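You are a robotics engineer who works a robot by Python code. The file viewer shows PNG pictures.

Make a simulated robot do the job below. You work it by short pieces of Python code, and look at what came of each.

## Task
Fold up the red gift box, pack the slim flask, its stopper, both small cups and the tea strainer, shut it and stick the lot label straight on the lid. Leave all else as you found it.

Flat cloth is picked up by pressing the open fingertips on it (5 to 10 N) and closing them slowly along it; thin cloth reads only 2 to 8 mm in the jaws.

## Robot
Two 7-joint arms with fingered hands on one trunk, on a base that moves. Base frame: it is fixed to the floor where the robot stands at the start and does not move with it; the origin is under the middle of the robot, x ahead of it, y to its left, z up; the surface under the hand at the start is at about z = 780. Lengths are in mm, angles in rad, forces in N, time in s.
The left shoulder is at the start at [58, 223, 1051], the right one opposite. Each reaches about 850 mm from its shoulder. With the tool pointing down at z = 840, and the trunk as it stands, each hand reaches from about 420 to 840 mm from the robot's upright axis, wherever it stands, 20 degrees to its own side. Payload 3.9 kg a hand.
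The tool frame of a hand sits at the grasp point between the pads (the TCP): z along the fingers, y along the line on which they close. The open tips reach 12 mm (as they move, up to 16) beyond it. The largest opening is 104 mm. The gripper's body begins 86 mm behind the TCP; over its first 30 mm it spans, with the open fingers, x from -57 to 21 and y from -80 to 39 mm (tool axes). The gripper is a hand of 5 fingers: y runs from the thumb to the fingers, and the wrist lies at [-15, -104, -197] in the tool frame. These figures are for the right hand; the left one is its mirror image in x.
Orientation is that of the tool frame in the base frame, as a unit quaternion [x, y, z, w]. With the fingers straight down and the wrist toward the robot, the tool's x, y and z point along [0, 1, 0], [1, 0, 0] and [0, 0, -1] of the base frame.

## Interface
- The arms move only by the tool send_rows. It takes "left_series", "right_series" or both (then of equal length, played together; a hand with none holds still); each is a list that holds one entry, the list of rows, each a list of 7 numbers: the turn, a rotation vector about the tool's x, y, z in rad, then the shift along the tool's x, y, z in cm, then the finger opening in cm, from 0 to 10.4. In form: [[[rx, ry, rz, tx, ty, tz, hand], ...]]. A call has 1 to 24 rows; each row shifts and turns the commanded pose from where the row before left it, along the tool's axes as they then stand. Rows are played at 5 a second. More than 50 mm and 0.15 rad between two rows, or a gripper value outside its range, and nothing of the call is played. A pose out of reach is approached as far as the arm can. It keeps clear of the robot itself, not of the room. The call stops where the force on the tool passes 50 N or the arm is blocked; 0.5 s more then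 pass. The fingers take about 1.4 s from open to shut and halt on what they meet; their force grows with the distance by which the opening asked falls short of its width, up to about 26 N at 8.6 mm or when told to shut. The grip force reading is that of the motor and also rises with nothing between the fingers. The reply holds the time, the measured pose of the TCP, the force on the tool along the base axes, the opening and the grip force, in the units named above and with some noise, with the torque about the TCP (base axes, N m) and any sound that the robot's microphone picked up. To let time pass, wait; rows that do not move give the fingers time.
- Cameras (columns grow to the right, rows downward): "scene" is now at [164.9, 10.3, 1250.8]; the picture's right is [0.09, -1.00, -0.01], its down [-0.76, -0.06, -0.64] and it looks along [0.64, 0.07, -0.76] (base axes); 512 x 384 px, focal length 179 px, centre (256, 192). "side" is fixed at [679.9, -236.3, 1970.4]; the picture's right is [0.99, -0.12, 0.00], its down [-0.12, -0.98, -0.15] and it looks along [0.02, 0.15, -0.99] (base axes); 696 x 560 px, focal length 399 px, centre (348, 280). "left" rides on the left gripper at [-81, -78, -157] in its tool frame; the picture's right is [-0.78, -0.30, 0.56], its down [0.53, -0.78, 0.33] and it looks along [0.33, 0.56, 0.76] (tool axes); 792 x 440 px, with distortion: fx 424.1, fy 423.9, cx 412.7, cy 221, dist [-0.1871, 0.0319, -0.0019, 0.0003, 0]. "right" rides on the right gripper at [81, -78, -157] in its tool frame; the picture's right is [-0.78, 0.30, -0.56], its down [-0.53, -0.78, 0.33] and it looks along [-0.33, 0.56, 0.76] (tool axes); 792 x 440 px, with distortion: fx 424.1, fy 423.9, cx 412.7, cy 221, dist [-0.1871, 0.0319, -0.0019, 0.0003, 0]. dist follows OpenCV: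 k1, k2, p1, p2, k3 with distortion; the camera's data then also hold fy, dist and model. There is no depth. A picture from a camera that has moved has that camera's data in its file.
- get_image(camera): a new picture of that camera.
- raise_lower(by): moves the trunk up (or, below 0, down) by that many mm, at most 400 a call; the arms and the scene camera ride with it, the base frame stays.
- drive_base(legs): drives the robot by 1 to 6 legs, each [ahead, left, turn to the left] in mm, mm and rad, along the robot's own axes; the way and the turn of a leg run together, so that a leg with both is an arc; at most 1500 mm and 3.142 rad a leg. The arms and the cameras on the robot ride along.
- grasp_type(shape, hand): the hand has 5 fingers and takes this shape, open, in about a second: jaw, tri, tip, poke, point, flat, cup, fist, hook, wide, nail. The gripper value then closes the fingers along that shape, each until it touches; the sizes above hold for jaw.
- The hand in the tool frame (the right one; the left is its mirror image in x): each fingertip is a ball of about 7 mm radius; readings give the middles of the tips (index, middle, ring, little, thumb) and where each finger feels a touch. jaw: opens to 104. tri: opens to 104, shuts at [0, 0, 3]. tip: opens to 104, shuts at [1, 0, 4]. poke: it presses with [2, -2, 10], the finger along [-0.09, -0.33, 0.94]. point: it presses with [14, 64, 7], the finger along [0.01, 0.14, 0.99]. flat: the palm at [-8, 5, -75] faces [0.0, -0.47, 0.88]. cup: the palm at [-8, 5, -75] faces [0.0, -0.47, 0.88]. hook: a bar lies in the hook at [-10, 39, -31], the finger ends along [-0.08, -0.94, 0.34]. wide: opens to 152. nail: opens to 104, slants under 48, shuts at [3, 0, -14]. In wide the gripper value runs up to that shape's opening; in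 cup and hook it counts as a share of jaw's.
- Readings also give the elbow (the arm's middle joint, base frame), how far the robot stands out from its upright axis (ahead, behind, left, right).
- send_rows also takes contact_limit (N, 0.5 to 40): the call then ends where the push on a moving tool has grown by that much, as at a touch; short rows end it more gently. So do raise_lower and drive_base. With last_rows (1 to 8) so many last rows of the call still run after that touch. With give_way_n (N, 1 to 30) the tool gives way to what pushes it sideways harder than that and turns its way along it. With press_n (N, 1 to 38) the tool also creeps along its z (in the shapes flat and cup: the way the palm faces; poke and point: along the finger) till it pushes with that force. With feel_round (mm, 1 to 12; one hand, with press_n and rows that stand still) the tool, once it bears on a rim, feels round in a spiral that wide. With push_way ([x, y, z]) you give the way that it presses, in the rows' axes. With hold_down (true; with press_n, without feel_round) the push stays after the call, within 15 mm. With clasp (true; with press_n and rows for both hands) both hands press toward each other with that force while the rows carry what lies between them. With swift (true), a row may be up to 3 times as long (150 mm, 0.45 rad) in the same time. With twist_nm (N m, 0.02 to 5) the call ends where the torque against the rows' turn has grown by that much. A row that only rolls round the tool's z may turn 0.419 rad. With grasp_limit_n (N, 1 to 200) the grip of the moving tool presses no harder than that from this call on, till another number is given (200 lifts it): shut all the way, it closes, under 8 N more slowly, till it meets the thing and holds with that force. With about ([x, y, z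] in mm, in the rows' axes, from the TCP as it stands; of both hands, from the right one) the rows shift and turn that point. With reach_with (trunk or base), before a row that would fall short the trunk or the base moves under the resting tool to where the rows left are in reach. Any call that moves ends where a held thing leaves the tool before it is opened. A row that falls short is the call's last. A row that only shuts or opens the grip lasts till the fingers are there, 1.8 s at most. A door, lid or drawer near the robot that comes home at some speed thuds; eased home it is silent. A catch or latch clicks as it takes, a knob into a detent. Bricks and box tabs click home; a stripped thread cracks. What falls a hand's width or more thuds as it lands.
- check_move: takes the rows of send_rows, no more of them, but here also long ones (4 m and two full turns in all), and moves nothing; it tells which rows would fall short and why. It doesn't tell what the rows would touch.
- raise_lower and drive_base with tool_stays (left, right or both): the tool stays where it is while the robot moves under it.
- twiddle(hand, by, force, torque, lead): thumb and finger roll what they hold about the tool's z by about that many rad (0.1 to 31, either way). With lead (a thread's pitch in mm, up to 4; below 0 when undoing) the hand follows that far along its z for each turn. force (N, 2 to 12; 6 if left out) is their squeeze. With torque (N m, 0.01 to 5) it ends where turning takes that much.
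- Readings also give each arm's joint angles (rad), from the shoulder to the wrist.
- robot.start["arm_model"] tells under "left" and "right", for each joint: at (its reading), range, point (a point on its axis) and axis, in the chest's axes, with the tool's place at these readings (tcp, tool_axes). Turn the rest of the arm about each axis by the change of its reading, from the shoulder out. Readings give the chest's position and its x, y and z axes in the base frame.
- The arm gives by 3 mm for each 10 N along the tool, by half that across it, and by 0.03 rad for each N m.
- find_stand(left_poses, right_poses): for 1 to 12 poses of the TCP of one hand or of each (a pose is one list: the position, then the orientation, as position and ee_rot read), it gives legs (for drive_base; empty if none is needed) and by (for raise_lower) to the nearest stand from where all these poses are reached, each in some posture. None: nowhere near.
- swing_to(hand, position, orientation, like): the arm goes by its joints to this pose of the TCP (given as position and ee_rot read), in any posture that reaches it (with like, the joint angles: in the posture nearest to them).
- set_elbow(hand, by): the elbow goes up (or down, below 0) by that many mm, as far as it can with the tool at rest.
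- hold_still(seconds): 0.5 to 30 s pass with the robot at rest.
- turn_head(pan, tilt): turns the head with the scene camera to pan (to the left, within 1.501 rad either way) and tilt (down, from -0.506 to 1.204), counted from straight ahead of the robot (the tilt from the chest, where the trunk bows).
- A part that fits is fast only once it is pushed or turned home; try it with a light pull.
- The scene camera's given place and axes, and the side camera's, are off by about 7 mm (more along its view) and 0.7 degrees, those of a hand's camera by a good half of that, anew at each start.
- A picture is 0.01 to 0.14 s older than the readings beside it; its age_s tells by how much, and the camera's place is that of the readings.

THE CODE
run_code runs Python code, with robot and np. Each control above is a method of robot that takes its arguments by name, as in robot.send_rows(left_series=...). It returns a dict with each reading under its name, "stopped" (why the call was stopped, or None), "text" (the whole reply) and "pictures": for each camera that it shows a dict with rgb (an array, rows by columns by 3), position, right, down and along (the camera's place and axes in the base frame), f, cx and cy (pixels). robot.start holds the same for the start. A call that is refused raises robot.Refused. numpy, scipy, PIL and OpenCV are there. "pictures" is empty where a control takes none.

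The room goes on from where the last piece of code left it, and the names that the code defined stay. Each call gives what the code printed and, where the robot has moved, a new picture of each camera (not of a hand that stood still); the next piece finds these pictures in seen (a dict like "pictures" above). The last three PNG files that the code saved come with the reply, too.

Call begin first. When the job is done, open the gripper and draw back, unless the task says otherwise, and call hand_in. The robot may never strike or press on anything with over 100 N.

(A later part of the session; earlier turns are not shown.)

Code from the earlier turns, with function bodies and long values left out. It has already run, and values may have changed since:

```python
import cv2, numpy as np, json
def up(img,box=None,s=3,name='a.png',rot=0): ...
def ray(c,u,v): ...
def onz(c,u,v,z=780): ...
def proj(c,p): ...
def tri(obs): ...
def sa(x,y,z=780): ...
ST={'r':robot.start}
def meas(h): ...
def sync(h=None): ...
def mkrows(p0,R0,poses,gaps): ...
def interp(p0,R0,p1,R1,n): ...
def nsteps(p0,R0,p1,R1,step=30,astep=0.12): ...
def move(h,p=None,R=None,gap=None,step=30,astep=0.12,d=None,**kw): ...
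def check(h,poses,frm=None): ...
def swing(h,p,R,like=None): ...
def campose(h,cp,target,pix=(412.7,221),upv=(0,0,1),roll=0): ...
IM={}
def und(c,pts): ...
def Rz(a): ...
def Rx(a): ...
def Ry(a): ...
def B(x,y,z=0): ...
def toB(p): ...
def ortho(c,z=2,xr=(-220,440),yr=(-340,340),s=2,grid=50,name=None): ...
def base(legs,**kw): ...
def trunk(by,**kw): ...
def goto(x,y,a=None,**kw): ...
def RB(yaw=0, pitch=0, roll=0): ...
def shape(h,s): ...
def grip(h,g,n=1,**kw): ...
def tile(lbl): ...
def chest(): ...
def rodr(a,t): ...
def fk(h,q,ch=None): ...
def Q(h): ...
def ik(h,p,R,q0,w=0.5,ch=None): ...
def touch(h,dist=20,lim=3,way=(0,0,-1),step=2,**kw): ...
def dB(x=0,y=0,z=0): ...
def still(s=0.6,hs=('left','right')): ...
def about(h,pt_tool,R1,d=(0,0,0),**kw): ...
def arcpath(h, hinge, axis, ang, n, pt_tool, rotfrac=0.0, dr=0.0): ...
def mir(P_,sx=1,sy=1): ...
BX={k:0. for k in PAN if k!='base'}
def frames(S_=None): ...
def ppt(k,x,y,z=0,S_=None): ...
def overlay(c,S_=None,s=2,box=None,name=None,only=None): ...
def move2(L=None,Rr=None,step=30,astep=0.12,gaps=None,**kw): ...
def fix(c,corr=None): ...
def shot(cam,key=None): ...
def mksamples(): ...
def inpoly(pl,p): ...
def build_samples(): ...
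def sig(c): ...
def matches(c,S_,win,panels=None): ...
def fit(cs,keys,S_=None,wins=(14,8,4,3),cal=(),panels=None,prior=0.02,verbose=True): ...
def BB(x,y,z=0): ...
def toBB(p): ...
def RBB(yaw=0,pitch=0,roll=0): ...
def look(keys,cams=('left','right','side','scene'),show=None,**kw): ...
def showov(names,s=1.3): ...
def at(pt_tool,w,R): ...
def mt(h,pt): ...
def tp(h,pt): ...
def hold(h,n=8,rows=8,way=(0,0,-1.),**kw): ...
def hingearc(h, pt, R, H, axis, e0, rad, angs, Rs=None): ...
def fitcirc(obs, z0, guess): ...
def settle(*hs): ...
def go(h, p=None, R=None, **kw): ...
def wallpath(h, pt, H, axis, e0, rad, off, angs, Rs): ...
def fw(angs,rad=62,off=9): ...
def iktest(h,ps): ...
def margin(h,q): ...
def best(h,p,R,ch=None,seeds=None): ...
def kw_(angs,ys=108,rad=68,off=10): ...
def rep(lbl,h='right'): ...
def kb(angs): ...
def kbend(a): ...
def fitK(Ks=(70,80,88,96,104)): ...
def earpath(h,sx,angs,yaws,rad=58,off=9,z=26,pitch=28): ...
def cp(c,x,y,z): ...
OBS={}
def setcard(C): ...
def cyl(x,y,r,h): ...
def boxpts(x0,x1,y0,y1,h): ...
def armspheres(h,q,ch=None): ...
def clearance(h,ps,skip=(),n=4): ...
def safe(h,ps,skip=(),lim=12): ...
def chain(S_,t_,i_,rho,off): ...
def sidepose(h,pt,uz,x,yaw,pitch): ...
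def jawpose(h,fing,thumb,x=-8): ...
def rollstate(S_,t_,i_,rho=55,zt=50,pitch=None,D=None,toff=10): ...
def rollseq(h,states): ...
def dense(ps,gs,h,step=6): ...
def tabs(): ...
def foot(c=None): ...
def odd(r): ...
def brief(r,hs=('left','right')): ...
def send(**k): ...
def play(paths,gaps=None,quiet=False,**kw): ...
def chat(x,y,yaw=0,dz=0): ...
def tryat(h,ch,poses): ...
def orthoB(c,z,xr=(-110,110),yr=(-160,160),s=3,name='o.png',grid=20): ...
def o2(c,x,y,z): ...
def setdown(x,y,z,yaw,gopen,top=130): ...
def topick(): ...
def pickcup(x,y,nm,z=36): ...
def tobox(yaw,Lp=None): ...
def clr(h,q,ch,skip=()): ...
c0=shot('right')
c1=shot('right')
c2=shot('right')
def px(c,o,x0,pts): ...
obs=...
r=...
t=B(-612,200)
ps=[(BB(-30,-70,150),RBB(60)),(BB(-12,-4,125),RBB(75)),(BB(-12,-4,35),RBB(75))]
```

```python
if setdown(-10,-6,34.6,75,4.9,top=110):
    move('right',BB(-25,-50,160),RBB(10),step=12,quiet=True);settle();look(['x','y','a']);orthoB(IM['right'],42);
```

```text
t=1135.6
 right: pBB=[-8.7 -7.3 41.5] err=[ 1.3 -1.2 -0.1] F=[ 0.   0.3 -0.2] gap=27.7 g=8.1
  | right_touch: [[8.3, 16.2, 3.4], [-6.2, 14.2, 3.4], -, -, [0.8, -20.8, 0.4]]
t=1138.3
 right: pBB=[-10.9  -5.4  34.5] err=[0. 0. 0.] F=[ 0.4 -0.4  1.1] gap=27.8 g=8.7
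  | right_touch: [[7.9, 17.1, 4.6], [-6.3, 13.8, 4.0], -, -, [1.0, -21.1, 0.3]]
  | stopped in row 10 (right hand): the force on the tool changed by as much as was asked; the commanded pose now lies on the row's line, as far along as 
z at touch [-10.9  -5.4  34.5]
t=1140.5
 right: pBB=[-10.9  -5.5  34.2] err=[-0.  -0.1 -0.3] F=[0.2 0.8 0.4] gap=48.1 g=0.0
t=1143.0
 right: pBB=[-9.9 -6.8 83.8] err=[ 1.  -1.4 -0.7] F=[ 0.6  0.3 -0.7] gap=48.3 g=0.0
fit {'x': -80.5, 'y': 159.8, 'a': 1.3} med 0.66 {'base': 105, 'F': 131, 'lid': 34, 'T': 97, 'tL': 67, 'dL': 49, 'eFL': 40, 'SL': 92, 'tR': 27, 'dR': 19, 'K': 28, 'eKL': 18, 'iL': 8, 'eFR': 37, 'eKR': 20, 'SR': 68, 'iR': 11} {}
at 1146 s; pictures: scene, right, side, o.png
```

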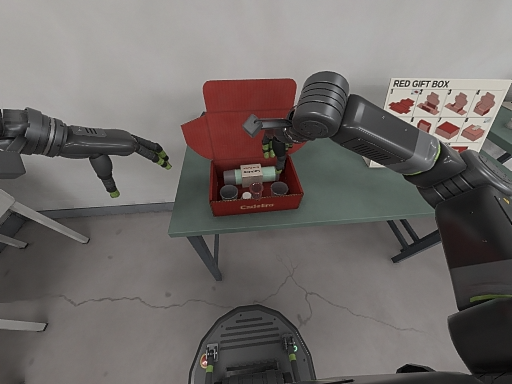

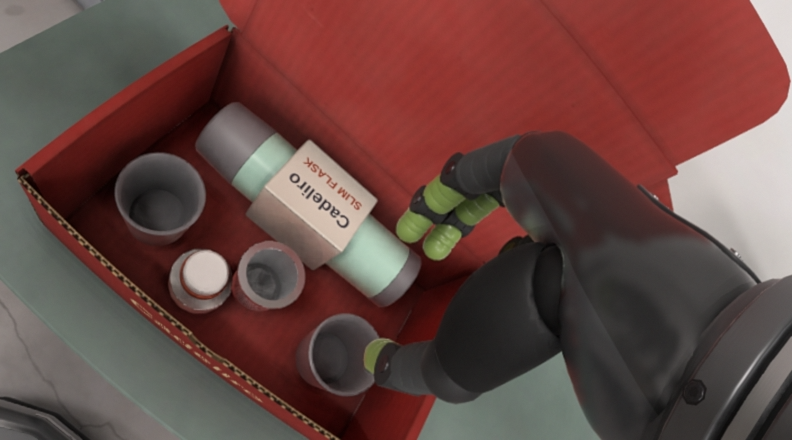

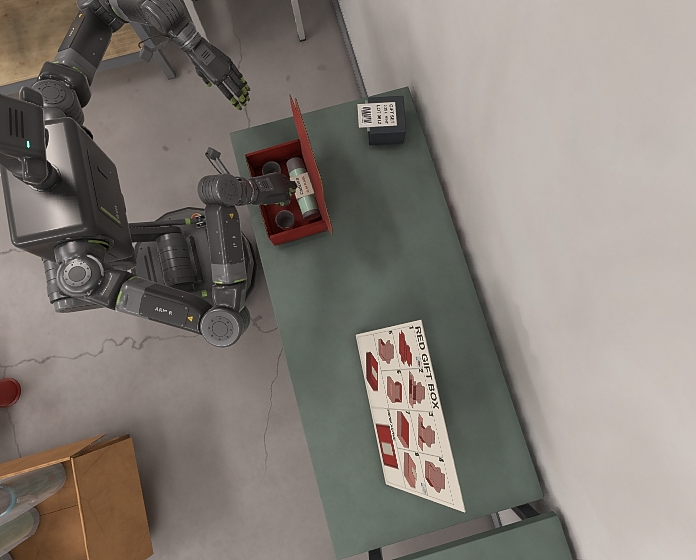

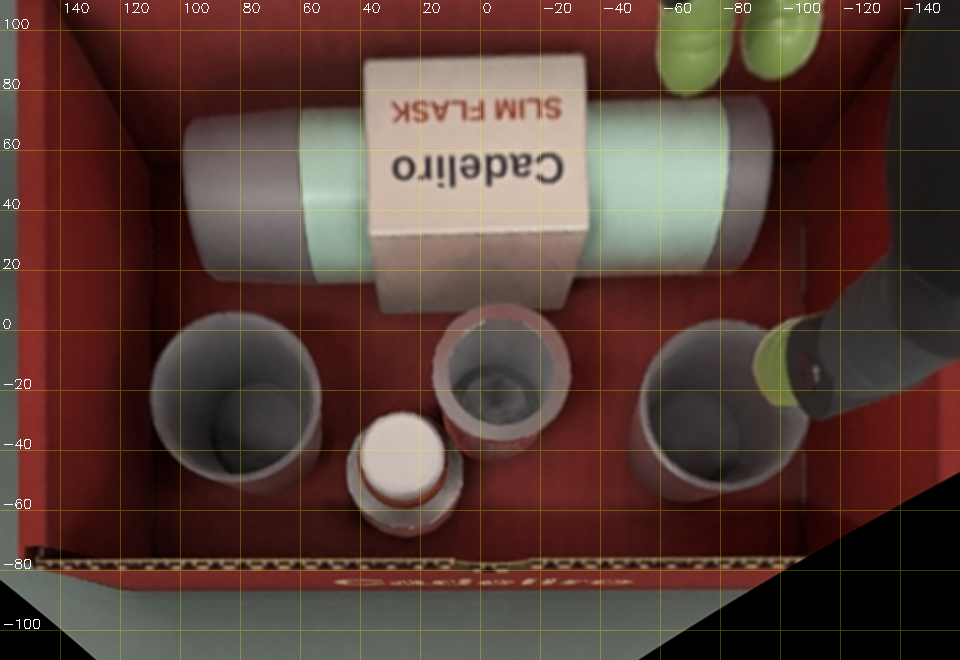

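```python
move('right',BB(-90,-200,200),RBB(45,5),quiet=True)
t=B(-630,160);goto(t[0],t[1])
trunk(90)
robot.turn_head(pan=0,tilt=0.6)
shape('right','poke');print('poke',ST['r']['right_fingertips'])
shape('left','flat');print('flat',ST['r']['left_fingertips'])
L=(BB(-60,300,230),RBB(-65,25));Rr=(BB(-50,-290,260),RBB(65,25));safe('left',[L]);safe('right',[Rr])
move2(L,Rr,quiet=True);settle()
look(['x','y','a','F','K','lid','T','dL','dR'],show=['left','right']);
```

```text
t=1151.1
 left: pBB=[-97.2 214.1 188.9] err=[0. 0. 0.] F=[ 0.2 -0.1  0.2] gap=96.7 g=0.2
 right: pBB=[-105.7 -244.6  198.9] err=[0. 0. 0.] F=[-0.6  0.1 -0.3] gap=48.3 g=0.0
[-0.9, 143.8, 0.148] [522.0, 419.0, 592.0, 606.0]
t=1152.8
 left: pBB=[-97.1 216.4 278. ] err=[0. 0. 0.] F=[-0.5  0.6  0.4] gap=96.7 g=0.1
 right: pBB=[-105.1 -242.7  286.4] err=[0. 0. 0.] F=[-0.7 -0.1 -0.1] gap=48.3 g=0.0
[-278.0, 113.0] [-15.0, 142.7, 1163.9] [[0.9876, 0.1492, -0.0489], [-0.1494, 0.9888, 0.0002], [0.0484, 0.0071, 0.9988]]
poke [[2.0, 3.3, 3.4], [-8.5, -3.2, -42.0], [-25.0, -9.0, -49.8], [-37.0, -8.4, -57.0], [10.7, 2.1, -38.5]]
flat [[-10.8, 94.4, -23.0], [9.7, 105.5, -18.2], [32.5, 91.6, -17.6], [52.8, 71.1, -29.3], [-45.8, 52.3, -45.0]]
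left every row is in reach {}
right every row is in reach {}
fit {'x': -79.9, 'y': 158.4, 'a': 1.7, 'F': 87.7, 'K': 86.4, 'lid': 1.0, 'T': -0.8, 'dL': 1.2, 'dR': -0.4} med 0.6 {'base': 122, 'F': 159, 'lid': 37, 'T': 159, 'dL': 81, 'eFR': 54, 'SR': 118, 'tR': 46, 'iR': 40, 'dR': 71, 'K': 40, 'eFL': 37, 'eKL': 19, 'SL': 83, 'tL': 55, 'iL': 11, 'eKR': 31} {}
at 1159 s; pictures: scene, right, left, side, a.png
```

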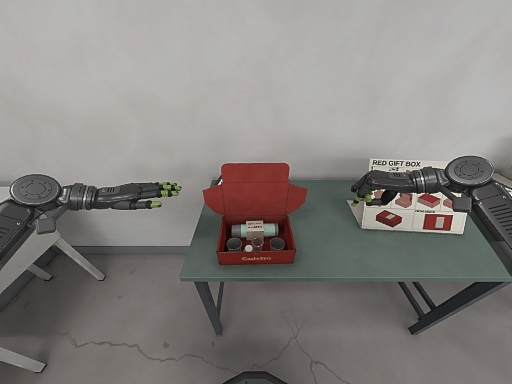

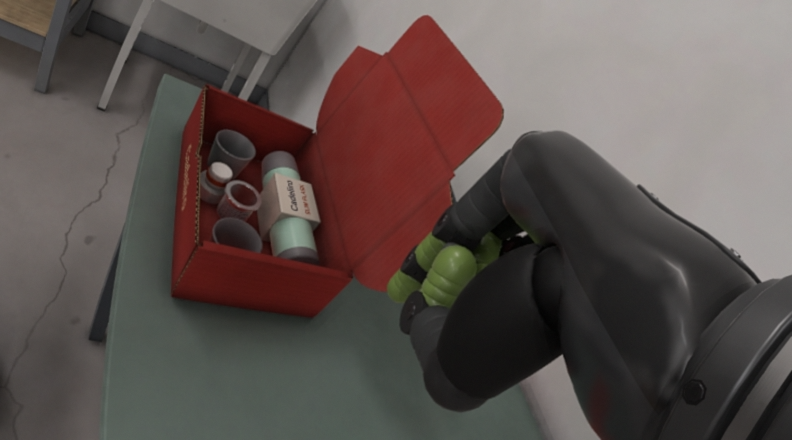

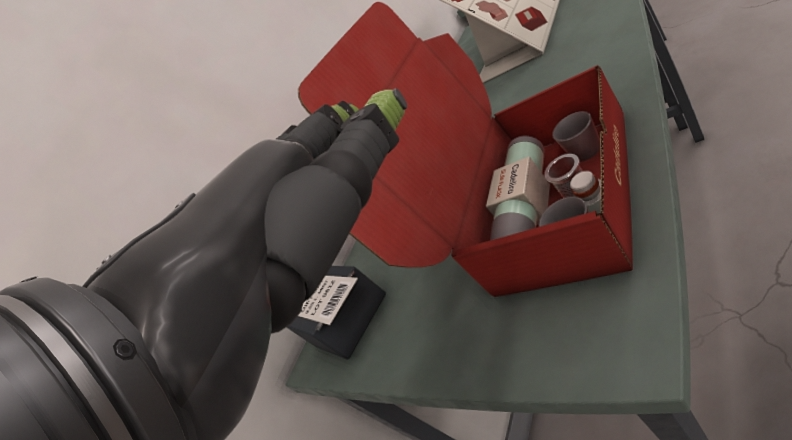

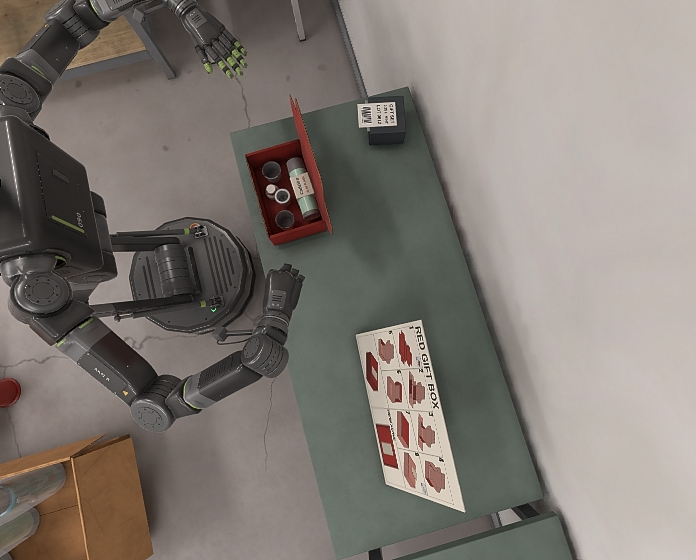

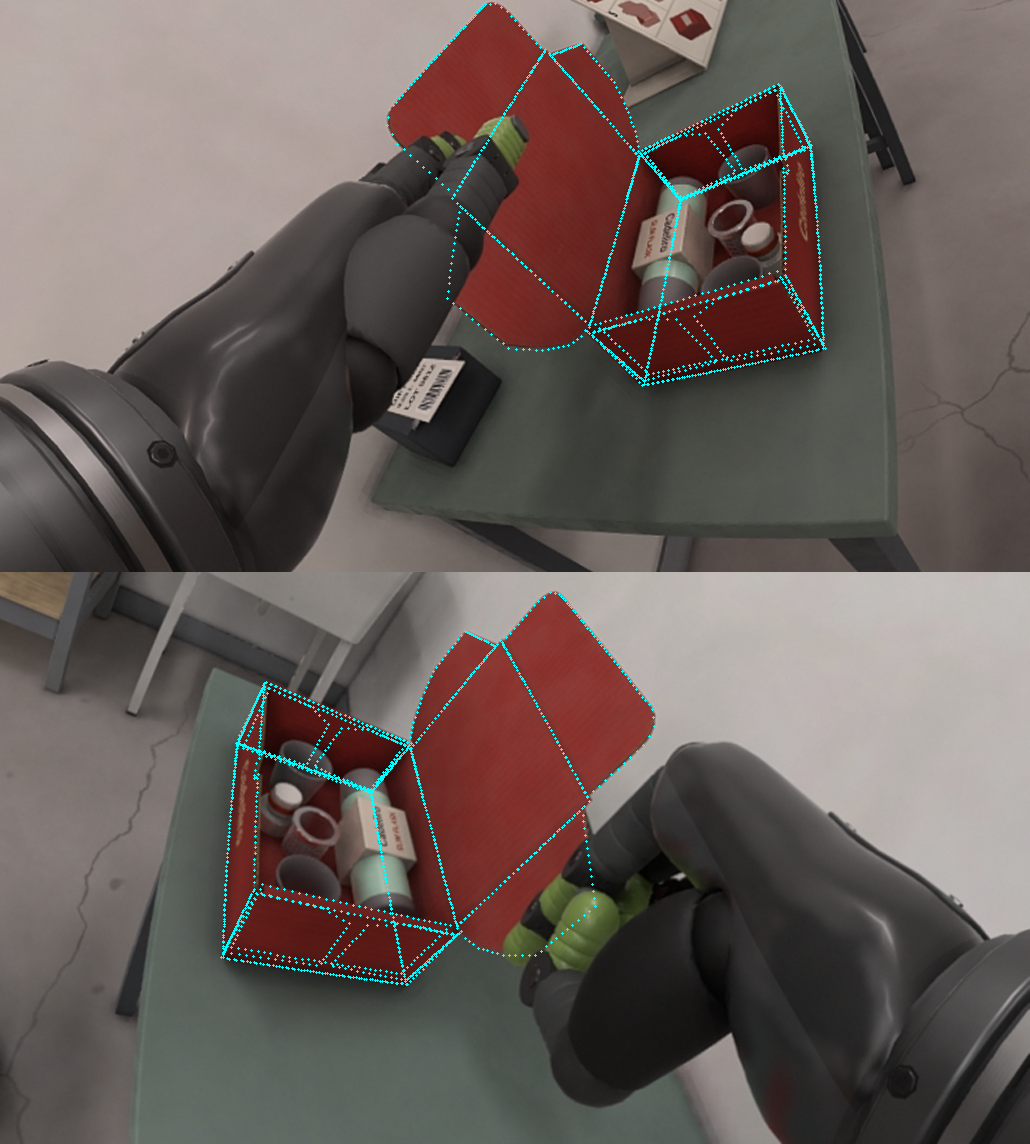

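```python
FM=np.array([9.7,105.5,-18.2]);PK2=np.array([2.0,3.3,3.4])
S0=dict(BX);S0['lid']=90-S0['K'];S0['dL']=S0['dR']=0
RL=RBB(-22,42)
sup=ppt('lid',321-22,-2,8.5,S0);print('support',toBB(sup).round(1),'crease',toBB(ppt('lid',321,0,0,S0)).round(1),'now',toBB(ppt('lid',321,0,0)).round(1))
RP=RBB(30,5)
def tpath(angs,S,y=-15,r=62,off=8.5): return [at(PK2,ppt('T',321+r,y,-off,{**S,'T':a}),RP) for a in angs]
Ls=[at(FM,BB(-30,80,240),RBB(-35,35)),at(FM,sup+dB(-30,0,0),RL),at(FM,sup,RL)]
st=ppt('T',321+62,-15,-16)
Rs=[at(PK2,BB(0,-200,350),RBB(50,10)),at(PK2,st+[0,0,55],RP),at(PK2,st,RP)]
safe('left',Ls);safe('right',Rs+tpath([0,30,60,90,110],S0))
iktest('left',Ls);iktest('right',Rs+tpath([60,110],S0))
move2(Ls[0],Rs[0],quiet=True);move2(Ls[1],Rs[1],quiet=True);go('right',*Rs[1]);go('left',*Ls[1])
move2(Ls[2],Rs[2],step=6,contact_limit=2.5);print(tp('left',FM),tp('right',PK2))
```

```text
support [ 78.1  -2.  219.1] crease [ 86.6   0.  241.1] now [ 93.9   0.  241. ]
left every row is in reach {}
right every row is in reach {}
left [ 0.1  0.3 -0.1  2.3  0.6 -1.1 -0.1] 0.0 elbow [-556.  482.   74.] wrist [-339.  392.  266.]
left [ 0.2 -0.1 -0.3  2.   0.  -0.8 -0.1] 0.0 elbow [-544.  329.   64.] wrist [-289.  259.  212.]
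left [ 0.3 -0.1 -0.3  1.9  0.  -0.7 -0.1] 0.0 elbow [-517.  330.   70.] wrist [-259.  259.  212.]
right [ 1.4  0.7 -0.7  1.5  1.5 -1.5 -0.2] 0.0 elbow [-354. -273.  336.] wrist [-148. -163.  529.]
right [ 1.7  0.2 -1.2  0.9  1.3 -1.3  0.2] 0.0 elbow [-281. -107.  428.] wrist [-63.  67. 547.]
right [ 1.6  0.2 -1.2  1.   1.2 -1.2  0.2] 0.0 elbow [-280. -121.  395.] wrist [-63.  67. 492.]
right [ 1.6  0.4 -1.2  1.5  1.1 -1.3  0.5] 0.0 elbow [-295. -177.  372.] wrist [-140.   64.  470.]
right [ 1.5  0.4 -1.2  1.6  1.1 -1.2  0.6] 0.0 elbow [-301. -188.  343.] wrist [-151.   64.  418.]
t=1168.8
 left: pBB=[ 13.4  14.8 136.7] err=[0.3 1.  1.7] F=[ 0.2 -0.1 -0.2] gap=96.2 g=0.0
 right: pBB=[111.4 -18.9 305.2] err=[-0.1 -0.4  0.2] F=[-0.6  0.3  0.3] gap=0.0 g=0.0
[ 78.2  -1.2 220.9] [113.5 -15.4 302.1]
at 1169 s; pictures: scene, right, left, side
```

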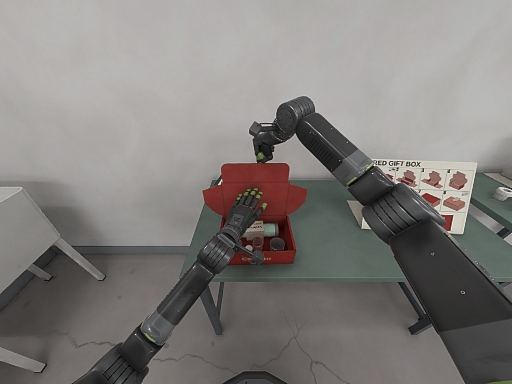

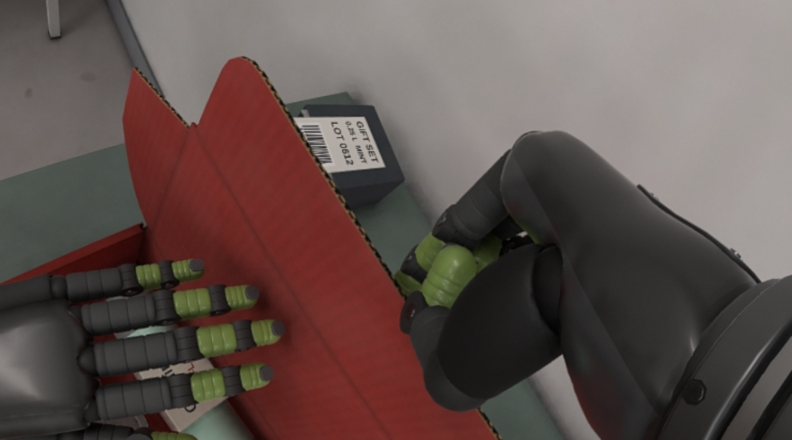

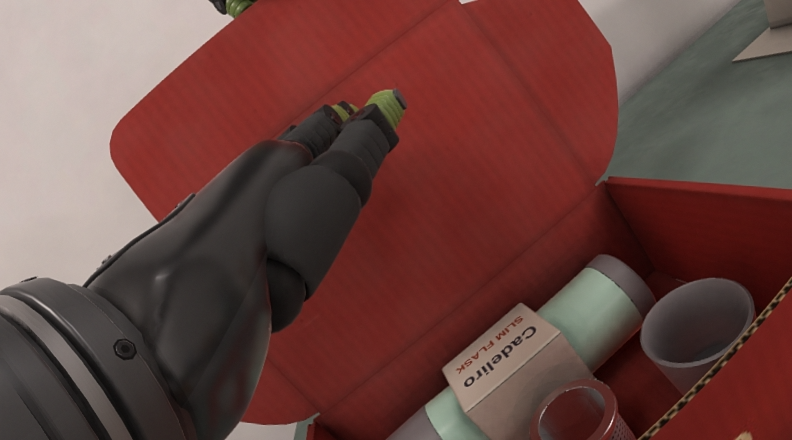

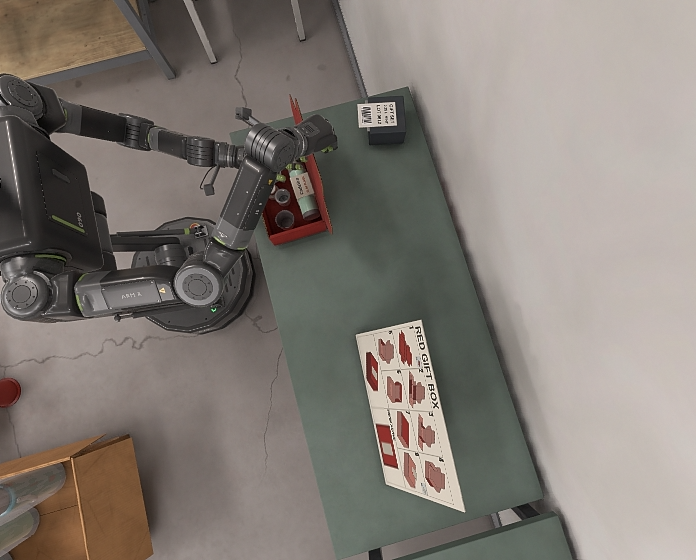

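```python
ps=tpath(np.arange(-15,51,5),S0,y=-10)
r=play({'right':ps},contact_limit=9)
rep('T50');print(ST['r'].get('left_touch'))
BX['T']=50;BX['lid']=S0['lid']
look(['x','y','a','K','lid','T'],show=['left','right']);
```

```text
t=1172.5
 right: pBB=[ 43.1 -12.9 291.2] err=[0.6 0.7 0.6] F=[5.  1.1 2. ] gap=0.0 g=0.1
  | right_touch: [[4.6, -3.3, 5.1], -, -, -, -]
T50 R [4.7 0.7 1.3] L [-6.2 -0.9 -1.6] [[4.3, -5.0, 4.5], None, None, None, None]
[None, [16.0, 113.9, -18.6], None, None, None]
fit {'x': -46.4, 'y': 161.8, 'a': -3.6, 'K': 88.2, 'lid': 14.0, 'T': 32.9} med 0.66 {'T': 100, 'SL': 56, 'tL': 44, 'dL': 75, 'SR': 98, 'tR': 45, 'dR': 59, 'lid': 47, 'base': 52, 'F': 44, 'K': 32, 'eKL': 21, 'iL': 24, 'eFR': 42, 'eKR': 27, 'iR': 22, 'eFL': 1} {}
at 1173 s; pictures: scene, right, side, a.png
```

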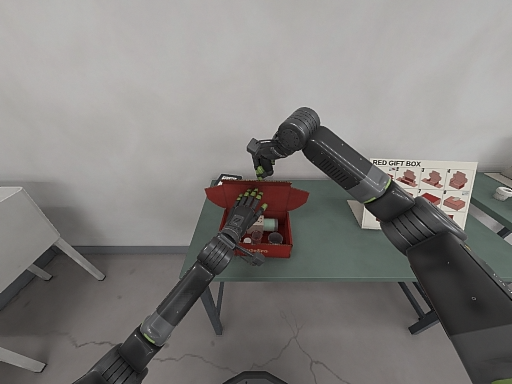

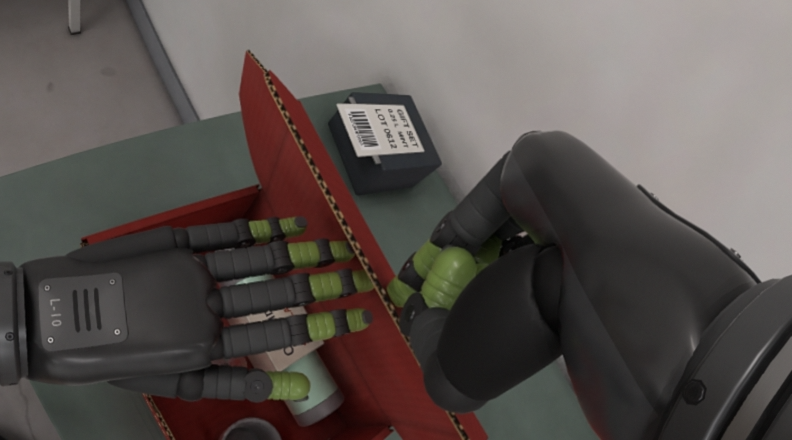

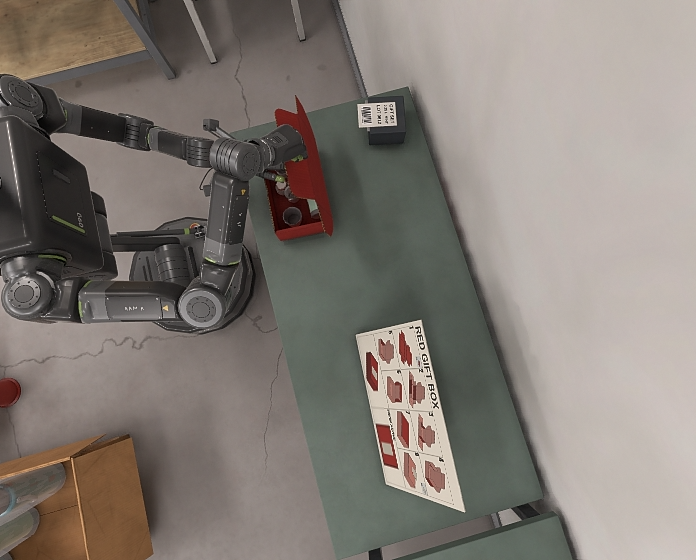

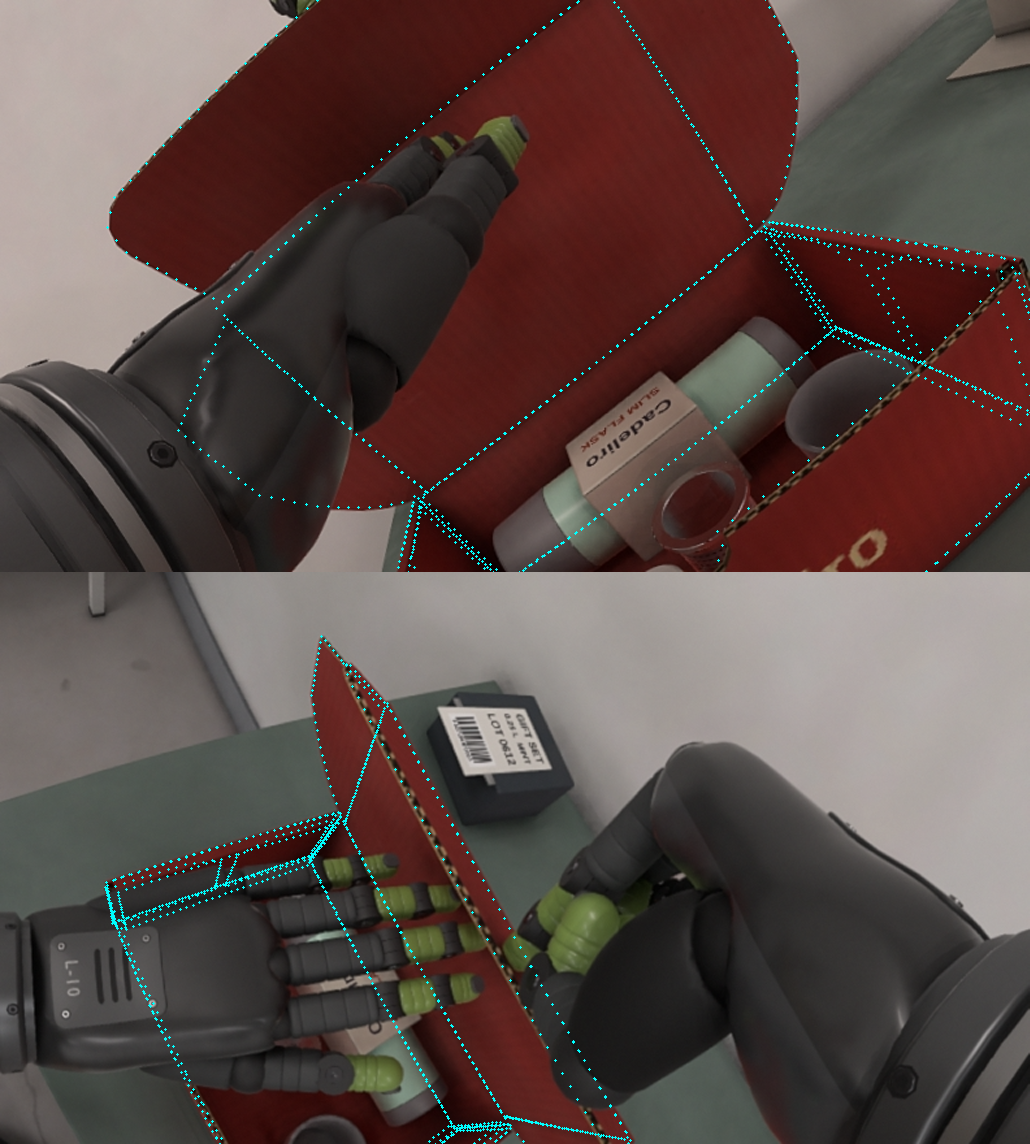

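```python
def inpan(k,w,S=None):
    R,t=frames(S)[k];return (R.T@(w-t))
def tipw(h,pt): p,R=meas(h);return p+R@np.array(pt,float)
a=inpan('T',tipw('right',PK2));b=inpan('lid',tipw('left',FM));print(a.round(1),b.round(1))
S1=dict(BX)
ps=tpath(np.arange(36,77,4),S1,y=(a[1]+b[1])/2-1,r=63)
r=play({'right':ps},contact_limit=9)
rep('T75');print(ST['r'].get('left_touch'))
BX['T']=72
look(['x','y','a','K','lid','T'],show=['left','right']);
```

```text
[383.7 -10.5  -8.6] [304.   -1.9  11.7]
t=1176.2
 right: pBB=[-15.1 -10.6 253.5] err=[-1.2  0.4  2.2] F=[0.4 0.1 4.1] gap=0.0 g=0.2
  | right_touch: [[4.6, 4.5, 10.6], -, -, -, -]
T75 R [ 2.  -1.   2.3] L [-2.3  0.6 -1.2] [[5.1, 3.7, 10.8], None, None, None, None]
[None, [13.8, 116.1, -21.9], None, None, None]
fit {'x': -43.7, 'y': 164.2, 'a': -2.5, 'K': 87.3, 'lid': 15.5, 'T': 75.5} med 0.74 {'SL': 48, 'tL': 40, 'dL': 75, 'SR': 101, 'tR': 50, 'dR': 65, 'base': 53, 'F': 52, 'lid': 65, 'T': 72, 'K': 33, 'eKL': 21, 'iL': 22, 'eFR': 42, 'eKR': 29, 'iR': 22, 'eFL': 2} {}
at 1177 s; pictures: scene, right, side, a.png
```

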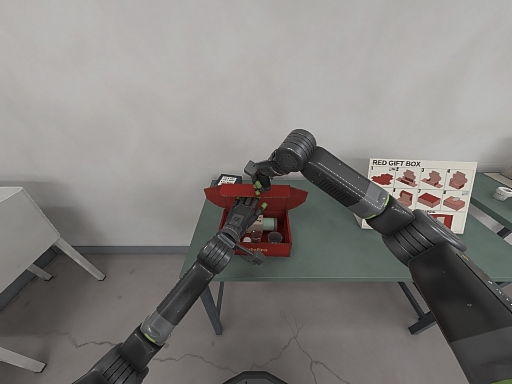

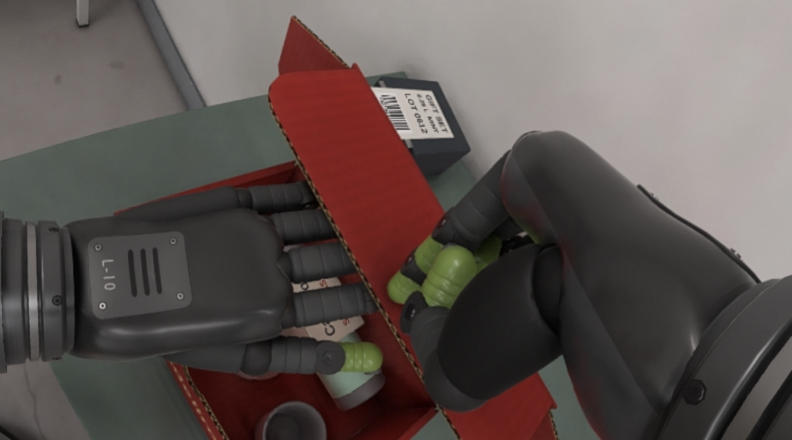

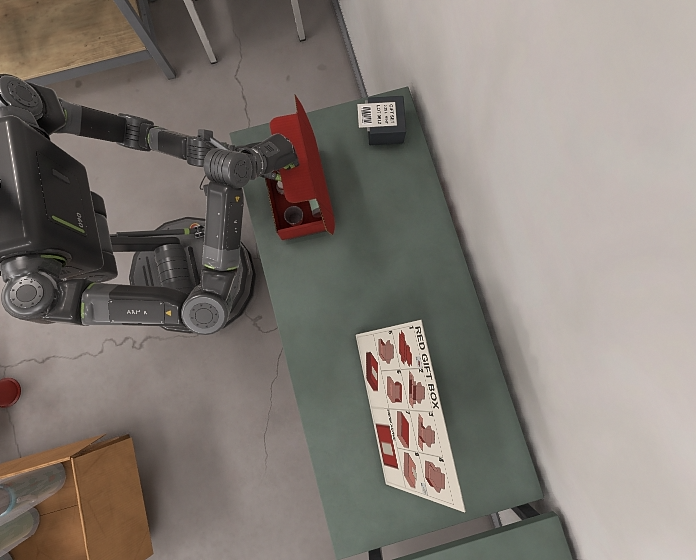

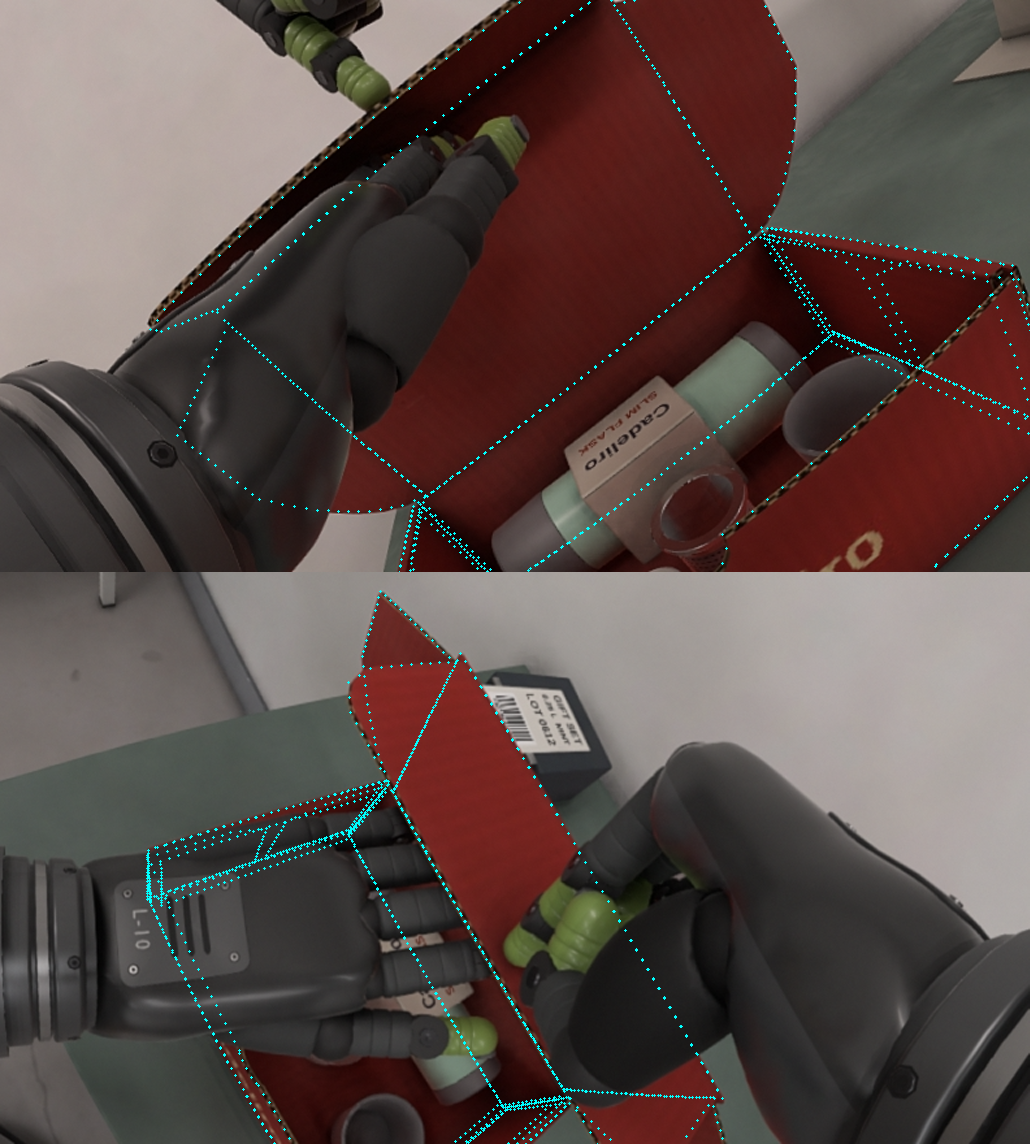

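```python
a=inpan('T',tipw('right',PK2));b=inpan('lid',tipw('left',FM));print(a.round(1),b.round(1))
S1=dict(BX);Lp=[];Rp=[]
for f in np.linspace(0,1,13)[1:]:
    S={**S1,'lid':S1['lid']+(9-S1['lid'])*f,'T':S1['T']+(108-S1['T'])*f}
    Rp.append(at(PK2,ppt('T',a[0]-2*f,a[1],a[2],S),RP));Lp.append(at(FM,ppt('lid',b[0]+(275-b[0])*min(1,f*1.4),b[1],b[2],S),RL))
safe('left',Lp)
r=play({'left':Lp,'right':Rp},contact_limit=9)
rep('T108');print(ST['r'].get('left_touch'))
BX['T']=107;BX['lid']=9
look(['x','y','a','K','lid','T'],show=['left','right']);
```

```text
[387.2  -9.1 -10.7] [306.3  -3.   13.3]
left every row is in reach {}
t=1180.2
 left: pBB=[ -5.8   7.2 110. ] err=[ 0.4 -0.7  1. ] F=[ 0.1 -0.5  0. ] gap=96.2 g=0.0
 right: pBB=[  2.6 -13.5 228.5] err=[-0.8 -0.8  1.8] F=[-1.3  0.4  4.1] gap=0.0 g=0.0
  | left_touch: [-, [14.7, 114.0, -18.3], -, -, -]
  | right_touch: [[-3.4, 2.4, 10.3], -, -, -, -]
T108 R [-1.  -0.1  3.4] L [-0.2 -0.3 -0.1] [[-3.0, 3.1, 9.4], None, None, None, None]
None
fit {'x': -42.0, 'y': 164.5, 'a': -2.7, 'K': 88.9, 'lid': 8.4, 'T': 106.7} med 0.83 {'lid': 84, 'T': 85, 'SL': 58, 'tL': 48, 'dL': 61, 'SR': 97, 'tR': 48, 'dR': 52, 'base': 51, 'F': 44, 'K': 30, 'eKL': 21, 'iL': 26, 'eFR': 42, 'eKR': 28, 'iR': 17, 'eFL': 4} {}
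at 1181 s; pictures: scene, right, left, side, a.png
```

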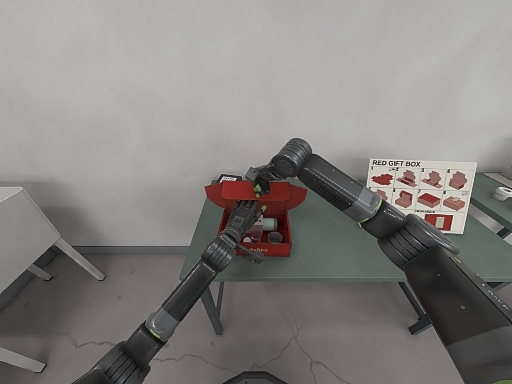

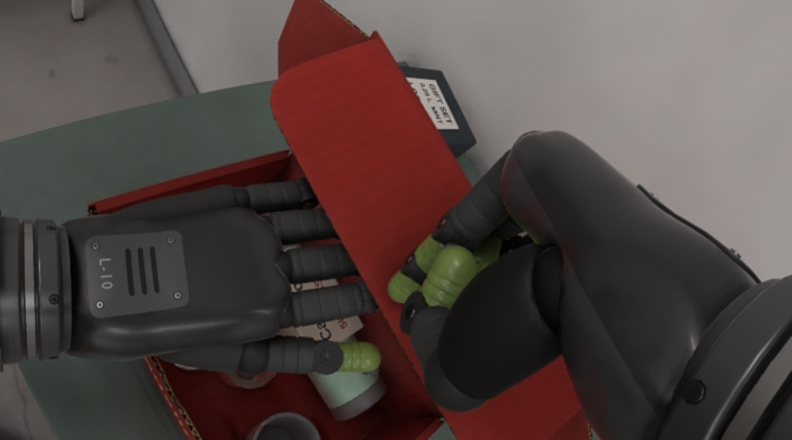

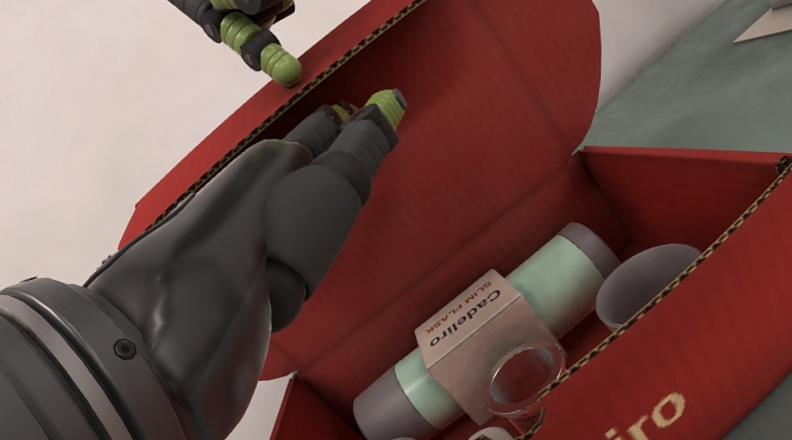

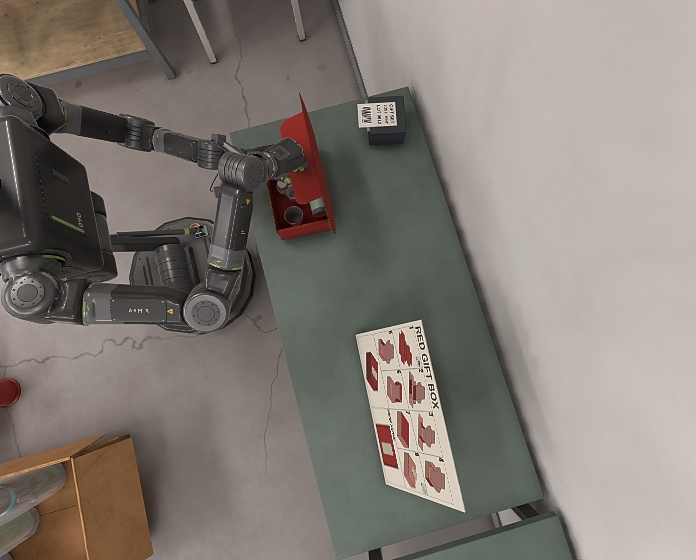

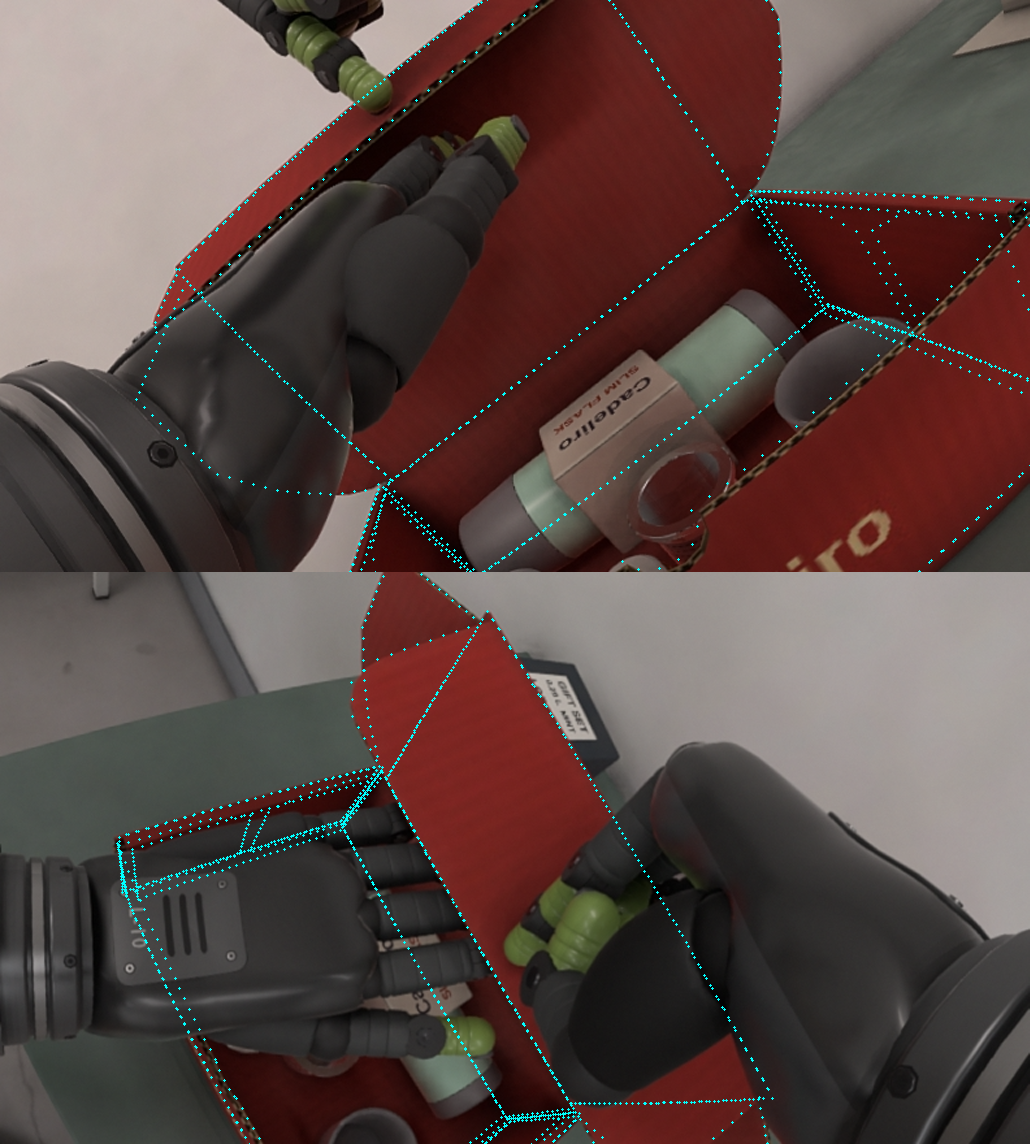

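```python
S1=dict(BX)
ps=[at(PK2,ppt('T',384,-9,-10.5,{**S1,'T':a,'lid':S1['lid']-(107-a)*0.1}),RP) for a in np.arange(102,55,-6)]
play({'right':ps},quiet=True)
move('right',d=dB(-10,-20,30),step=10,quiet=True)
move('left',d=dB(-90,40,0),step=15,quiet=True)
L=(BB(-60,300,230),RBB(-65,25));Rr=(BB(-70,-270,280),RBB(60,25));safe('left',[L]);safe('right',[Rr])
move2(L,Rr,quiet=True);settle()
BX['T']=75;BX['lid']=3
look(['x','y','a','F','K','lid','T','dL','dR'],show=['left','right']);
```

```text
left every row is in reach {}
right every row is in reach {}
fit {'x': -43.9, 'y': 162.7, 'a': -2.4, 'F': 87.3, 'K': 87.3, 'lid': 5.3, 'T': 73.4, 'dL': 1.2, 'dR': 0.2} med 0.58 {'F': 150, 'lid': 121, 'T': 164, 'dL': 80, 'eFR': 61, 'eKR': 49, 'SR': 135, 'tR': 45, 'iR': 63, 'dR': 56, 'base': 123, 'K': 36, 'eFL': 38, 'eKL': 21, 'SL': 87, 'tL': 50, 'iL': 23} {}
at 1190 s; pictures: scene, right, left, side, a.png
```

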